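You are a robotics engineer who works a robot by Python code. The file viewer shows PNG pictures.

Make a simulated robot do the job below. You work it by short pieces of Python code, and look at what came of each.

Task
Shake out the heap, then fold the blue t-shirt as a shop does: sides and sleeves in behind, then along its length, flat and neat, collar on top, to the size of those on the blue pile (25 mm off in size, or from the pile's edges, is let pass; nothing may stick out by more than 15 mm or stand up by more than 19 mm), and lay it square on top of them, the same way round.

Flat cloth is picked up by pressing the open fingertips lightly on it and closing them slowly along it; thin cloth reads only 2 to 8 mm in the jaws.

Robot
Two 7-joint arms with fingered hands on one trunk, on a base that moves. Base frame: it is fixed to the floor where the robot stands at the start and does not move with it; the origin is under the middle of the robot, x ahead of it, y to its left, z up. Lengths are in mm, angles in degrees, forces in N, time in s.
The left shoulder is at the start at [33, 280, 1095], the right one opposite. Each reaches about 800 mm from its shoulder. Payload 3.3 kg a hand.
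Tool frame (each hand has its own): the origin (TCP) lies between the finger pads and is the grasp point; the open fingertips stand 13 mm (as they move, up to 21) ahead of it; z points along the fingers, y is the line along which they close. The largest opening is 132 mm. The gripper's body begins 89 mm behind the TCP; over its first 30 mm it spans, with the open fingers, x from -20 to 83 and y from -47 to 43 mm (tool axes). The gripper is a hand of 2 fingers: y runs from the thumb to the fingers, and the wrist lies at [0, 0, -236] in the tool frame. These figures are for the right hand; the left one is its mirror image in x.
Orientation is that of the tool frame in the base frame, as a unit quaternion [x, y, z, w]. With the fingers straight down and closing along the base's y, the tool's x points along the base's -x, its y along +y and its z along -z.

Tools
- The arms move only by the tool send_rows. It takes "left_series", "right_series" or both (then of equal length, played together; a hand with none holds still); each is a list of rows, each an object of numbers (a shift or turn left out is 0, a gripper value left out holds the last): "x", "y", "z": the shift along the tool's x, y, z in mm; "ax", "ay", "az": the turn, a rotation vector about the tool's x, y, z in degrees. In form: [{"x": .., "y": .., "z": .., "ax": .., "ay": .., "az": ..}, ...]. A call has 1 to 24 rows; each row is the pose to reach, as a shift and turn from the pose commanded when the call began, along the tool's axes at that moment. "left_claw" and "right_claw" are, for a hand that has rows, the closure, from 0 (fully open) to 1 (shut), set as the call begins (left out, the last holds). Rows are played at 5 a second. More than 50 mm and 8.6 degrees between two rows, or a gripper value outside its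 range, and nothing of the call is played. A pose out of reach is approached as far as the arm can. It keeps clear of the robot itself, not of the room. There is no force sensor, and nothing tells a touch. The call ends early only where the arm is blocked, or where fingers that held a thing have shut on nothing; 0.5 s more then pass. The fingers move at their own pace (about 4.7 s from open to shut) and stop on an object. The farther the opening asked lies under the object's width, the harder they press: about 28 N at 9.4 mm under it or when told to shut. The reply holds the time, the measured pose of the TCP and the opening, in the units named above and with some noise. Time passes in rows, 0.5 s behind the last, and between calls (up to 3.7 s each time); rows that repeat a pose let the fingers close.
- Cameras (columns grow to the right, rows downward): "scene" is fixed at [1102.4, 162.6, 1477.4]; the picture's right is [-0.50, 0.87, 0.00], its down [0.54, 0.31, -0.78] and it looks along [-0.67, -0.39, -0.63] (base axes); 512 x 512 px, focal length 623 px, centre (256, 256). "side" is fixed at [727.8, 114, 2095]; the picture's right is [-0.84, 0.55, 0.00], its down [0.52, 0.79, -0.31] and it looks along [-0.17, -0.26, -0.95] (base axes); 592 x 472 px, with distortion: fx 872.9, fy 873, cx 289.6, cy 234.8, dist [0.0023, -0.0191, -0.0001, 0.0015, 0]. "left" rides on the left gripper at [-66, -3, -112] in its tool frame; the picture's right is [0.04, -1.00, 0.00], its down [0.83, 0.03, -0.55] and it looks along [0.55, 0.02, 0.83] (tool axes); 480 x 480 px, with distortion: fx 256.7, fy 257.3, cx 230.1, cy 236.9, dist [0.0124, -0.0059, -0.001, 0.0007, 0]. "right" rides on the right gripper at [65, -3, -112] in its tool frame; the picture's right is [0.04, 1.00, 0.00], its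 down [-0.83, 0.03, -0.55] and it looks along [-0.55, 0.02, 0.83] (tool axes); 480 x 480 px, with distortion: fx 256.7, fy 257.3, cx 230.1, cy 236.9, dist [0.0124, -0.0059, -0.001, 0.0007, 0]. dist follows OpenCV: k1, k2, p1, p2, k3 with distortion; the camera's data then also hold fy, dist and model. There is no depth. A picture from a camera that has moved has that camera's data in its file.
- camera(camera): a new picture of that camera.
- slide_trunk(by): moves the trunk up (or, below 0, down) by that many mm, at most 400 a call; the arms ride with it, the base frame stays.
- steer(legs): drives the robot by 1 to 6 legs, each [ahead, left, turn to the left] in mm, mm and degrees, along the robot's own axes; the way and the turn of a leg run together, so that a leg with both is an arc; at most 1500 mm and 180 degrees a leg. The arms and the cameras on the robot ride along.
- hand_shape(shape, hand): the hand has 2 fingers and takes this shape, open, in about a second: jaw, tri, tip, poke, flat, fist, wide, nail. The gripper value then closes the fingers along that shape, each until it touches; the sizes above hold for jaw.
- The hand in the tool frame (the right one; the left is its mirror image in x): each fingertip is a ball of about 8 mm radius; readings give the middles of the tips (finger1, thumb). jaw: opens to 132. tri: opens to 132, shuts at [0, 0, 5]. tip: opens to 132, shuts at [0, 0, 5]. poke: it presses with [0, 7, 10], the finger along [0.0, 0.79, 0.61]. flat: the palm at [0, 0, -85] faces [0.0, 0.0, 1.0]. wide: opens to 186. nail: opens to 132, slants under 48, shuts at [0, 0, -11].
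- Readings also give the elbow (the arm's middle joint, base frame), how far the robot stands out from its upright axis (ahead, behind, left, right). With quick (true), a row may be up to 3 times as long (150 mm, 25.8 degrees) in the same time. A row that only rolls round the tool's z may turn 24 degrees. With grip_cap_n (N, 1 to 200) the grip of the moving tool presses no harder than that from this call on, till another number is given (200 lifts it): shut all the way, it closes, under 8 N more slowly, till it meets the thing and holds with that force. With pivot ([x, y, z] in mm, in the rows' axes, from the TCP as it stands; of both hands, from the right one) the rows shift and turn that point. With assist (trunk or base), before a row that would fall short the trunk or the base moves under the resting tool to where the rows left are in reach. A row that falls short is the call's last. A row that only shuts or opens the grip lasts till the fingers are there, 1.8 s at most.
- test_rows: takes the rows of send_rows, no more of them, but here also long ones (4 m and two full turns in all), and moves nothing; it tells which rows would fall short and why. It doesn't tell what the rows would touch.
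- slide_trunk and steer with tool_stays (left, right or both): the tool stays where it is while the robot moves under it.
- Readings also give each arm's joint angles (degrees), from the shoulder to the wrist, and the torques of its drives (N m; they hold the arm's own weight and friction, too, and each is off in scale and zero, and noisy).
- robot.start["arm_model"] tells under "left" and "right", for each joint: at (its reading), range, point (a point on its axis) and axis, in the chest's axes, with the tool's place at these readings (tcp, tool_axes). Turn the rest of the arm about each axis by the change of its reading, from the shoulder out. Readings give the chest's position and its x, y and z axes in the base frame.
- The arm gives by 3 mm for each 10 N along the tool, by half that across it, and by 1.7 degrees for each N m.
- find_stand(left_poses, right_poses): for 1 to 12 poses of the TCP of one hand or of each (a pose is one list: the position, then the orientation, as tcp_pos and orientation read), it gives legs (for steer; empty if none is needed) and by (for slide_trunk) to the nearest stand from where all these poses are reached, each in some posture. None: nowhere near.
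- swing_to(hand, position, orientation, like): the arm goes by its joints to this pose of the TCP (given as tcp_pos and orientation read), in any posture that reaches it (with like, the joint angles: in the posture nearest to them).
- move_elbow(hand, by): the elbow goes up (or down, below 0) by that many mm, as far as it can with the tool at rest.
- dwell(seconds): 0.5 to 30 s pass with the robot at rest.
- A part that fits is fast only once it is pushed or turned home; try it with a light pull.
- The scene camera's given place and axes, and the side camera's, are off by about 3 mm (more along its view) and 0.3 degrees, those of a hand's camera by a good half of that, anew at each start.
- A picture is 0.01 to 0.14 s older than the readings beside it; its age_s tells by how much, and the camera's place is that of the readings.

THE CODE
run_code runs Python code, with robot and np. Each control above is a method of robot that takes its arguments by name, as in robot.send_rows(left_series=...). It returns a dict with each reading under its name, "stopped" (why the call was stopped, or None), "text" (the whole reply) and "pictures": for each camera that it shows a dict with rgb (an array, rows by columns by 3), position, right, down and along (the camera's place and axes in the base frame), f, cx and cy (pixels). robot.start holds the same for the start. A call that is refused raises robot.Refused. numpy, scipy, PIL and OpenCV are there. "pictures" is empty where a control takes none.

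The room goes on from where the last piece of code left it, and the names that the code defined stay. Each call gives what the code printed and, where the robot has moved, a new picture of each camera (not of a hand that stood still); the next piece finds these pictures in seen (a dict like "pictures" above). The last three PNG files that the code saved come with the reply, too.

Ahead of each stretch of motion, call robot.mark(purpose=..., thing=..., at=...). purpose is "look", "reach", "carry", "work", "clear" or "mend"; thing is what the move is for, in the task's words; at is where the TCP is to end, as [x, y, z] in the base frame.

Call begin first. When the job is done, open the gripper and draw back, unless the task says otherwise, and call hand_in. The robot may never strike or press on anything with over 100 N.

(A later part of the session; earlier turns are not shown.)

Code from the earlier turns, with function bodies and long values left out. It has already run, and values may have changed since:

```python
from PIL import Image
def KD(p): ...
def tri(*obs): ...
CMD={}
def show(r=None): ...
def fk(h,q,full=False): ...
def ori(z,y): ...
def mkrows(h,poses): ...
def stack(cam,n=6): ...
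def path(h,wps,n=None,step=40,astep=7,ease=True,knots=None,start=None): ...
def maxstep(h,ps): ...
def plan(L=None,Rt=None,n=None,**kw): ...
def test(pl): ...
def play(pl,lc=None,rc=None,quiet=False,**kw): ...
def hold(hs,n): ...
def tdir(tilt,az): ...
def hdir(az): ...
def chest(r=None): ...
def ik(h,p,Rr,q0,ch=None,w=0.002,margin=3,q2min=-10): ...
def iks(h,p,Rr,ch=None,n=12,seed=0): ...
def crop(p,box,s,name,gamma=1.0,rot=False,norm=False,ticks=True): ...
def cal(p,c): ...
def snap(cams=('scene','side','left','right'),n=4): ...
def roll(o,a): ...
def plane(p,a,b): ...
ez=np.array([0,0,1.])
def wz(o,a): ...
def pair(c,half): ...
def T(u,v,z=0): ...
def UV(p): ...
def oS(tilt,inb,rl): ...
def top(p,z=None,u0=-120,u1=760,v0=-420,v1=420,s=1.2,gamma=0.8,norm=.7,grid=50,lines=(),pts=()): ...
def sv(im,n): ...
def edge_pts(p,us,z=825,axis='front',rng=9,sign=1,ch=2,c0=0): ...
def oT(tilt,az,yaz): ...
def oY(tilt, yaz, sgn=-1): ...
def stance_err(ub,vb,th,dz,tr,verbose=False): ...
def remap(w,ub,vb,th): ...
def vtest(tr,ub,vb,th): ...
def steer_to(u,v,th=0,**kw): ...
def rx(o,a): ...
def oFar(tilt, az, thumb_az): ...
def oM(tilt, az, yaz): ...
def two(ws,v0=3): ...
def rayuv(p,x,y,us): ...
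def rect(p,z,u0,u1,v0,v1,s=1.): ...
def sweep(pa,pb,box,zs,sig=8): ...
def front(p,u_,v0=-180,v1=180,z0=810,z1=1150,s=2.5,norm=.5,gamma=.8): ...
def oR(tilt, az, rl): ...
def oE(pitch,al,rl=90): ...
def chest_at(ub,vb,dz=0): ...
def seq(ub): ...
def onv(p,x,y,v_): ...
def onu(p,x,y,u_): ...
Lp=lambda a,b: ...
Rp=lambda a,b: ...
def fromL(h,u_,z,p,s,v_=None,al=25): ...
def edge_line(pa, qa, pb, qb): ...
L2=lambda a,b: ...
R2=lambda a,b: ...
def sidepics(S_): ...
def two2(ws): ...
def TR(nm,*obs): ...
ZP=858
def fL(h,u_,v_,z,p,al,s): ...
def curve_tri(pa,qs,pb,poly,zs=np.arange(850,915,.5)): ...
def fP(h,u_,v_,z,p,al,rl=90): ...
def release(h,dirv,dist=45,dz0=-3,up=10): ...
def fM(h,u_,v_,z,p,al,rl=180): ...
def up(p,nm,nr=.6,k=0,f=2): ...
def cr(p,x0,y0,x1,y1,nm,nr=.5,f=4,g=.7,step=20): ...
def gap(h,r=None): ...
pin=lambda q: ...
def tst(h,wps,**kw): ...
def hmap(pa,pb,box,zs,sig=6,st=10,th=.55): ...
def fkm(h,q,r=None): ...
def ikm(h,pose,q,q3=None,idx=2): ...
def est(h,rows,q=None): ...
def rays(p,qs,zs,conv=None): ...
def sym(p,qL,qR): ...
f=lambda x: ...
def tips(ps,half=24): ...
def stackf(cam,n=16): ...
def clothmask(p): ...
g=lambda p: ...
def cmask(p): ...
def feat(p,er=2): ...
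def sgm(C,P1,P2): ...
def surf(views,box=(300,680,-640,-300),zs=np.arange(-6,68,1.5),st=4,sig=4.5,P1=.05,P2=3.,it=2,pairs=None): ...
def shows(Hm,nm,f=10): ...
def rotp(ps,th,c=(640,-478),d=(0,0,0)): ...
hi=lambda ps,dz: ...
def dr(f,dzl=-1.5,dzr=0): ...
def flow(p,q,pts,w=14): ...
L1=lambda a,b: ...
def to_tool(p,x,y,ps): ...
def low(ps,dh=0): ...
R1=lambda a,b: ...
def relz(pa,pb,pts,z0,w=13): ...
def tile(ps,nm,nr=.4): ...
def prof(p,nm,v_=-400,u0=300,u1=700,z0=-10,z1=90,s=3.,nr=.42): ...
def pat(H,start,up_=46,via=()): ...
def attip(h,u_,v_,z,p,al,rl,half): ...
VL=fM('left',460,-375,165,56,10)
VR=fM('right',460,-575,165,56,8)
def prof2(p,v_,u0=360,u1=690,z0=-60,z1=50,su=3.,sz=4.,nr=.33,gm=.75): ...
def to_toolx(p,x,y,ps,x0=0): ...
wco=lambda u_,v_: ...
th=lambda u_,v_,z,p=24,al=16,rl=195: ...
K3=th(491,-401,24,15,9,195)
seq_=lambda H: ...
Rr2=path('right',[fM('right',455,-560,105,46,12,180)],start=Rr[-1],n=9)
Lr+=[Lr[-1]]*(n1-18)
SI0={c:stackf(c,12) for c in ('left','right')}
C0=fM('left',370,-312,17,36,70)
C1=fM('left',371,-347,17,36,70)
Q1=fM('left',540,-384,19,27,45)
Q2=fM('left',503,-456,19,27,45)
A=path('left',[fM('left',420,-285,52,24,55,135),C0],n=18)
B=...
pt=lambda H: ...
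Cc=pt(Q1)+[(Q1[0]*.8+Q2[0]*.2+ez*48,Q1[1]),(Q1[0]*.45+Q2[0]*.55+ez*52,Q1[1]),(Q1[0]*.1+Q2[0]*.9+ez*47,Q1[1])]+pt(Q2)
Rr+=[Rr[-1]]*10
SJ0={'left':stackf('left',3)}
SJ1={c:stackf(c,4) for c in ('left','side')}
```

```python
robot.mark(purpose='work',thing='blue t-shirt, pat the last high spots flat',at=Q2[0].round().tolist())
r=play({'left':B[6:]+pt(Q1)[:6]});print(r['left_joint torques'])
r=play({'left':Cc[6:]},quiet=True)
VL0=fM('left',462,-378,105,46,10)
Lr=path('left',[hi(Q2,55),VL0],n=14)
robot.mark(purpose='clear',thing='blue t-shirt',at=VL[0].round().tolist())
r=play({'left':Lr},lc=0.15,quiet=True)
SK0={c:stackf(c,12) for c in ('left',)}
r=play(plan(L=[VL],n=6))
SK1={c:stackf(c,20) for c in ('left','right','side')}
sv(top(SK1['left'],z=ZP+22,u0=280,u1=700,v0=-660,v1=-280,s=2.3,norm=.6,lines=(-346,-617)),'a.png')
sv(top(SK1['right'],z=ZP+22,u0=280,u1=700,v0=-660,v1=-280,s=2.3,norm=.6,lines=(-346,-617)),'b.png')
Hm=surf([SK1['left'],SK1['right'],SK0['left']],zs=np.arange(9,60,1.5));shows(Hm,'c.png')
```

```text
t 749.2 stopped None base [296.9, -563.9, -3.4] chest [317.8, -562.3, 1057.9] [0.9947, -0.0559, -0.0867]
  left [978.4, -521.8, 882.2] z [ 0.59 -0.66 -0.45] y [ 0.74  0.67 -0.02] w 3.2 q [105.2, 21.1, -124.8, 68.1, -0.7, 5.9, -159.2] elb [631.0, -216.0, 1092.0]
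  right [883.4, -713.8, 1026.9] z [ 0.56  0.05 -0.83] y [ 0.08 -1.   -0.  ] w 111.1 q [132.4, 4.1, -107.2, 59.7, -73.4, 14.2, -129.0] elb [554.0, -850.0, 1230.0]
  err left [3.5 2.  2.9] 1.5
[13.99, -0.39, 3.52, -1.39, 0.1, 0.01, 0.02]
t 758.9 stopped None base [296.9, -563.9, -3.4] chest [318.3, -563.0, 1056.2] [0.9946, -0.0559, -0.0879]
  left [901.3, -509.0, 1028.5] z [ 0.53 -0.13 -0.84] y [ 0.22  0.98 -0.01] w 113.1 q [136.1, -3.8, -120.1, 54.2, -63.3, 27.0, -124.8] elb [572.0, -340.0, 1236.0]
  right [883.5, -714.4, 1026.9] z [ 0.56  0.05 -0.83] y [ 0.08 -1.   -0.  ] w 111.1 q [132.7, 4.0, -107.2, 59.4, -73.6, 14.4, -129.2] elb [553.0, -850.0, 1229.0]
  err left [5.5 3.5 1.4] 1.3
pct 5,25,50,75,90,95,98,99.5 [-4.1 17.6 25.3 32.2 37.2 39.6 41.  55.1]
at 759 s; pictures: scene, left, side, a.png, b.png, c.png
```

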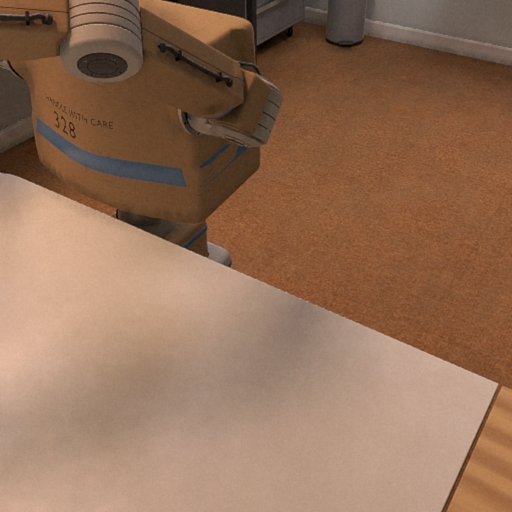

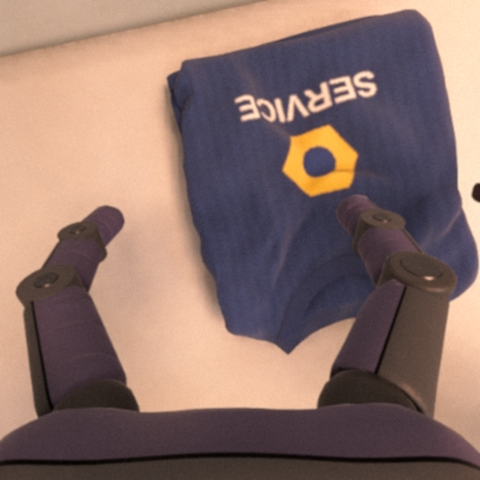

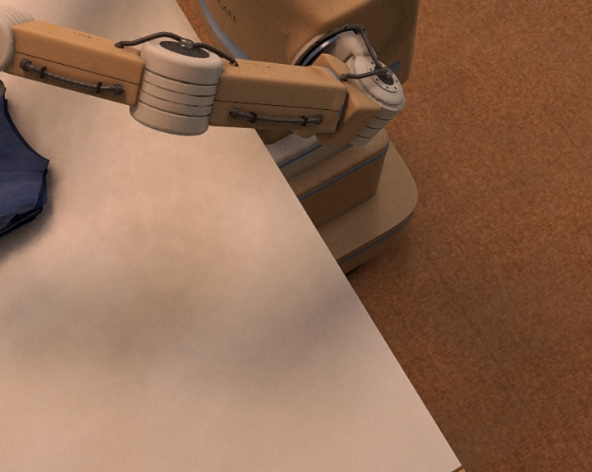

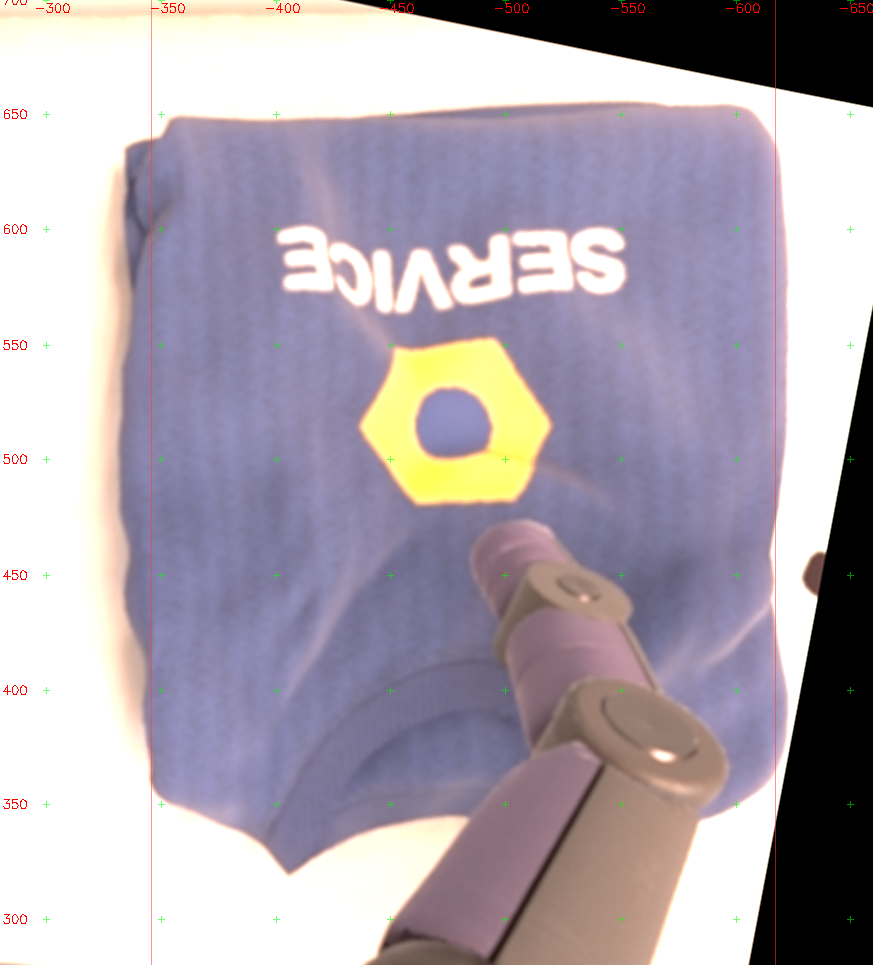

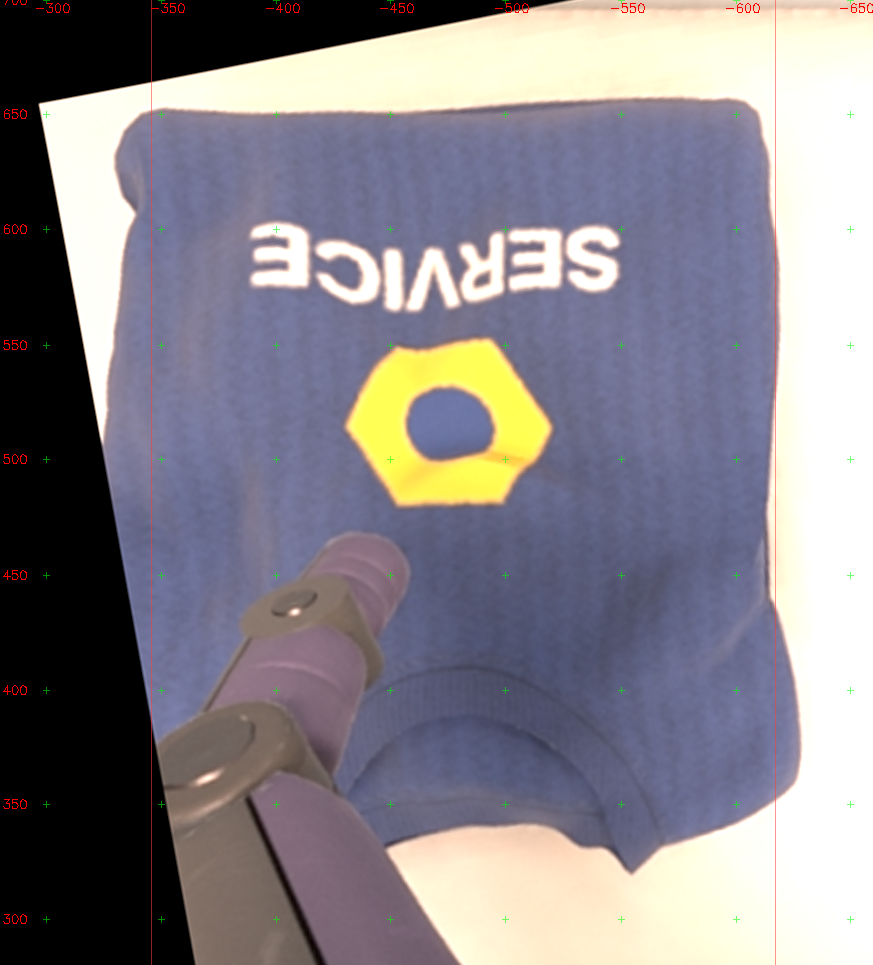

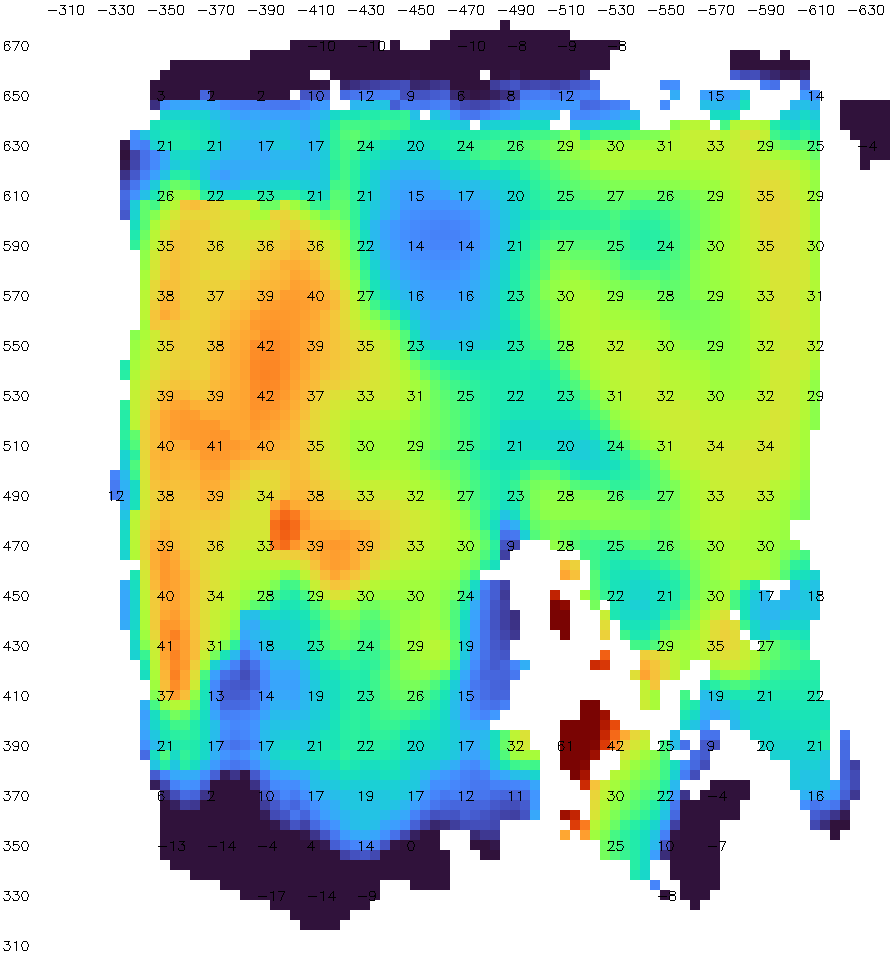

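```python
from PIL import Image
import numpy as np
out={}
for c in ['scene','side']:
    r=robot.camera(camera=c)
    p=r['pictures'][c]
    out[c]=p
    im=Image.fromarray(np.asarray(p['rgb']).astype(np.uint8))
    im=im.resize((im.width*2,im.height*2),Image.LANCZOS)
    im.save(f'/tmp/final_{c}.png')
print(r['text'][:1500])
```

```text
taken
at 759 s; pictures: final_scene.png, final_side.png
```

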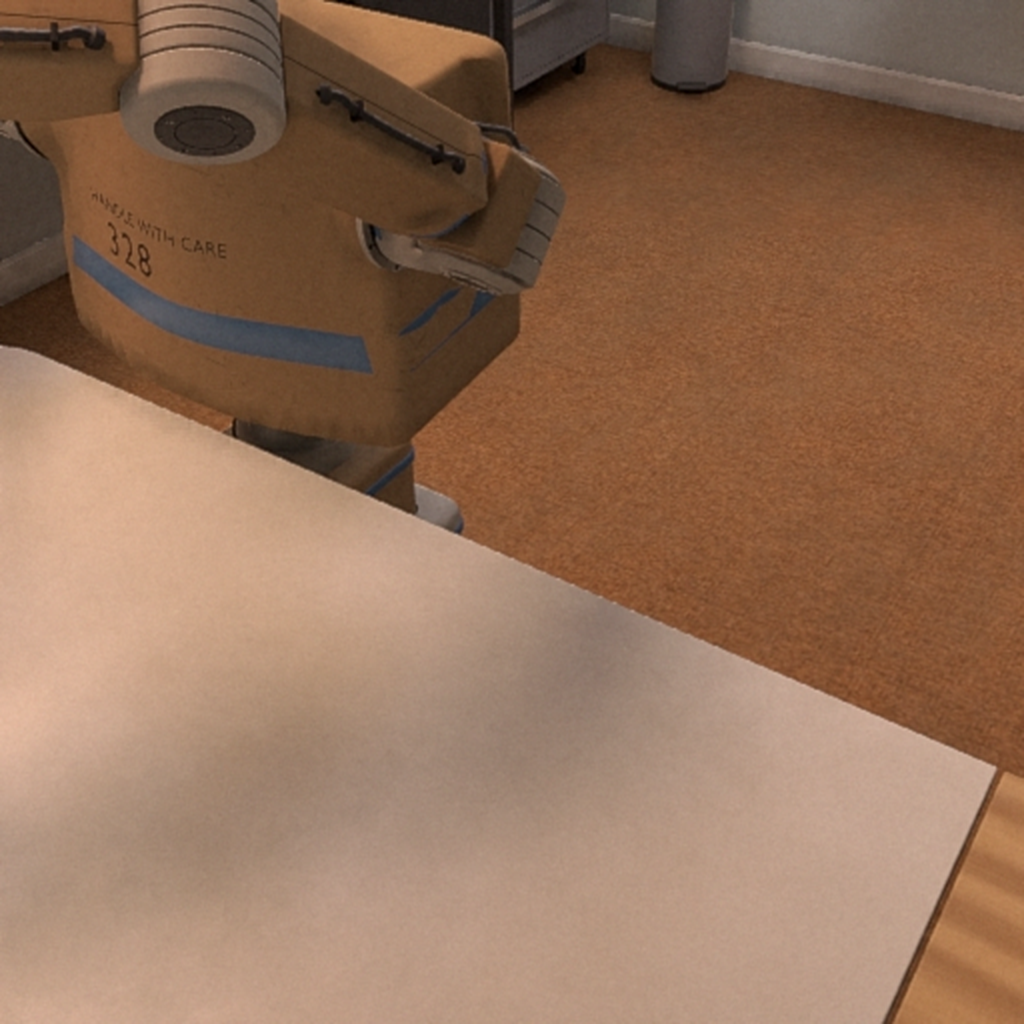

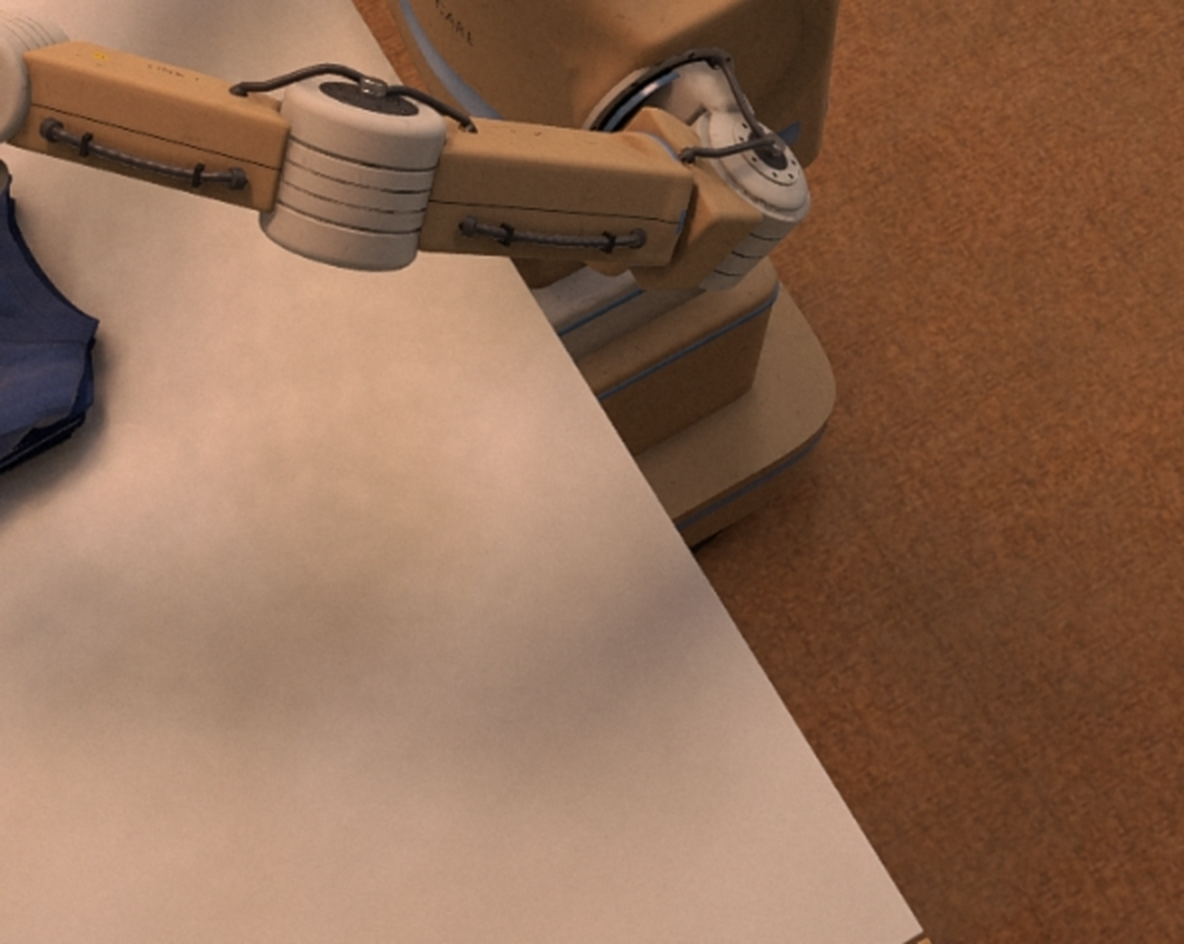

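```python
for c in ['left','right']:
    r=robot.camera(camera=c)
    p=r['pictures'][c]
    out[c]=p
    a=np.asarray(p['rgb']).astype(np.float32)/255
    im=Image.fromarray((np.clip(a**0.7,0,1)*255).astype(np.uint8))
    im=im.resize((im.width*2,im.height*2),Image.LANCZOS)
    im.save(f'/tmp/final_{c}.png')
    print(c,np.round(p['position']))
```

```text
left [ 894. -509. 1157.]
right [ 876. -712. 1156.]
at 759 s; pictures: final_left.png, final_right.png
```

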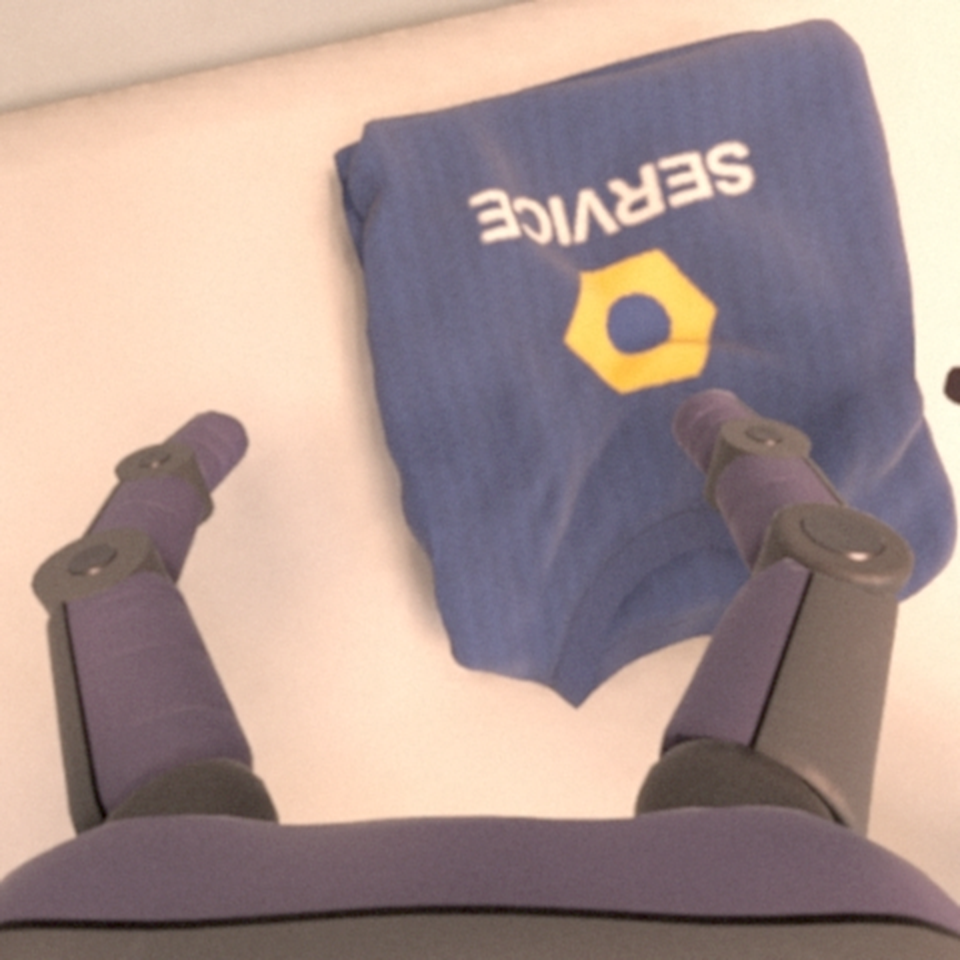

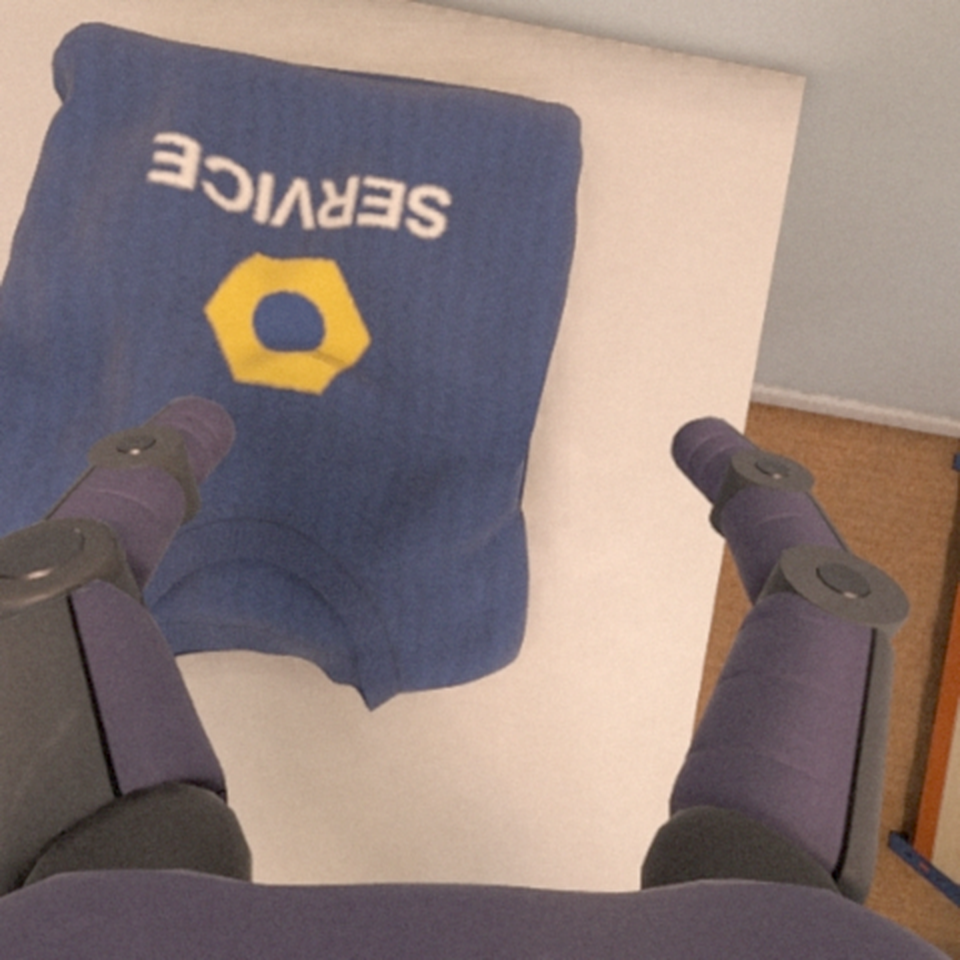

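Request:
hand_in()

```text
Handed in.
```

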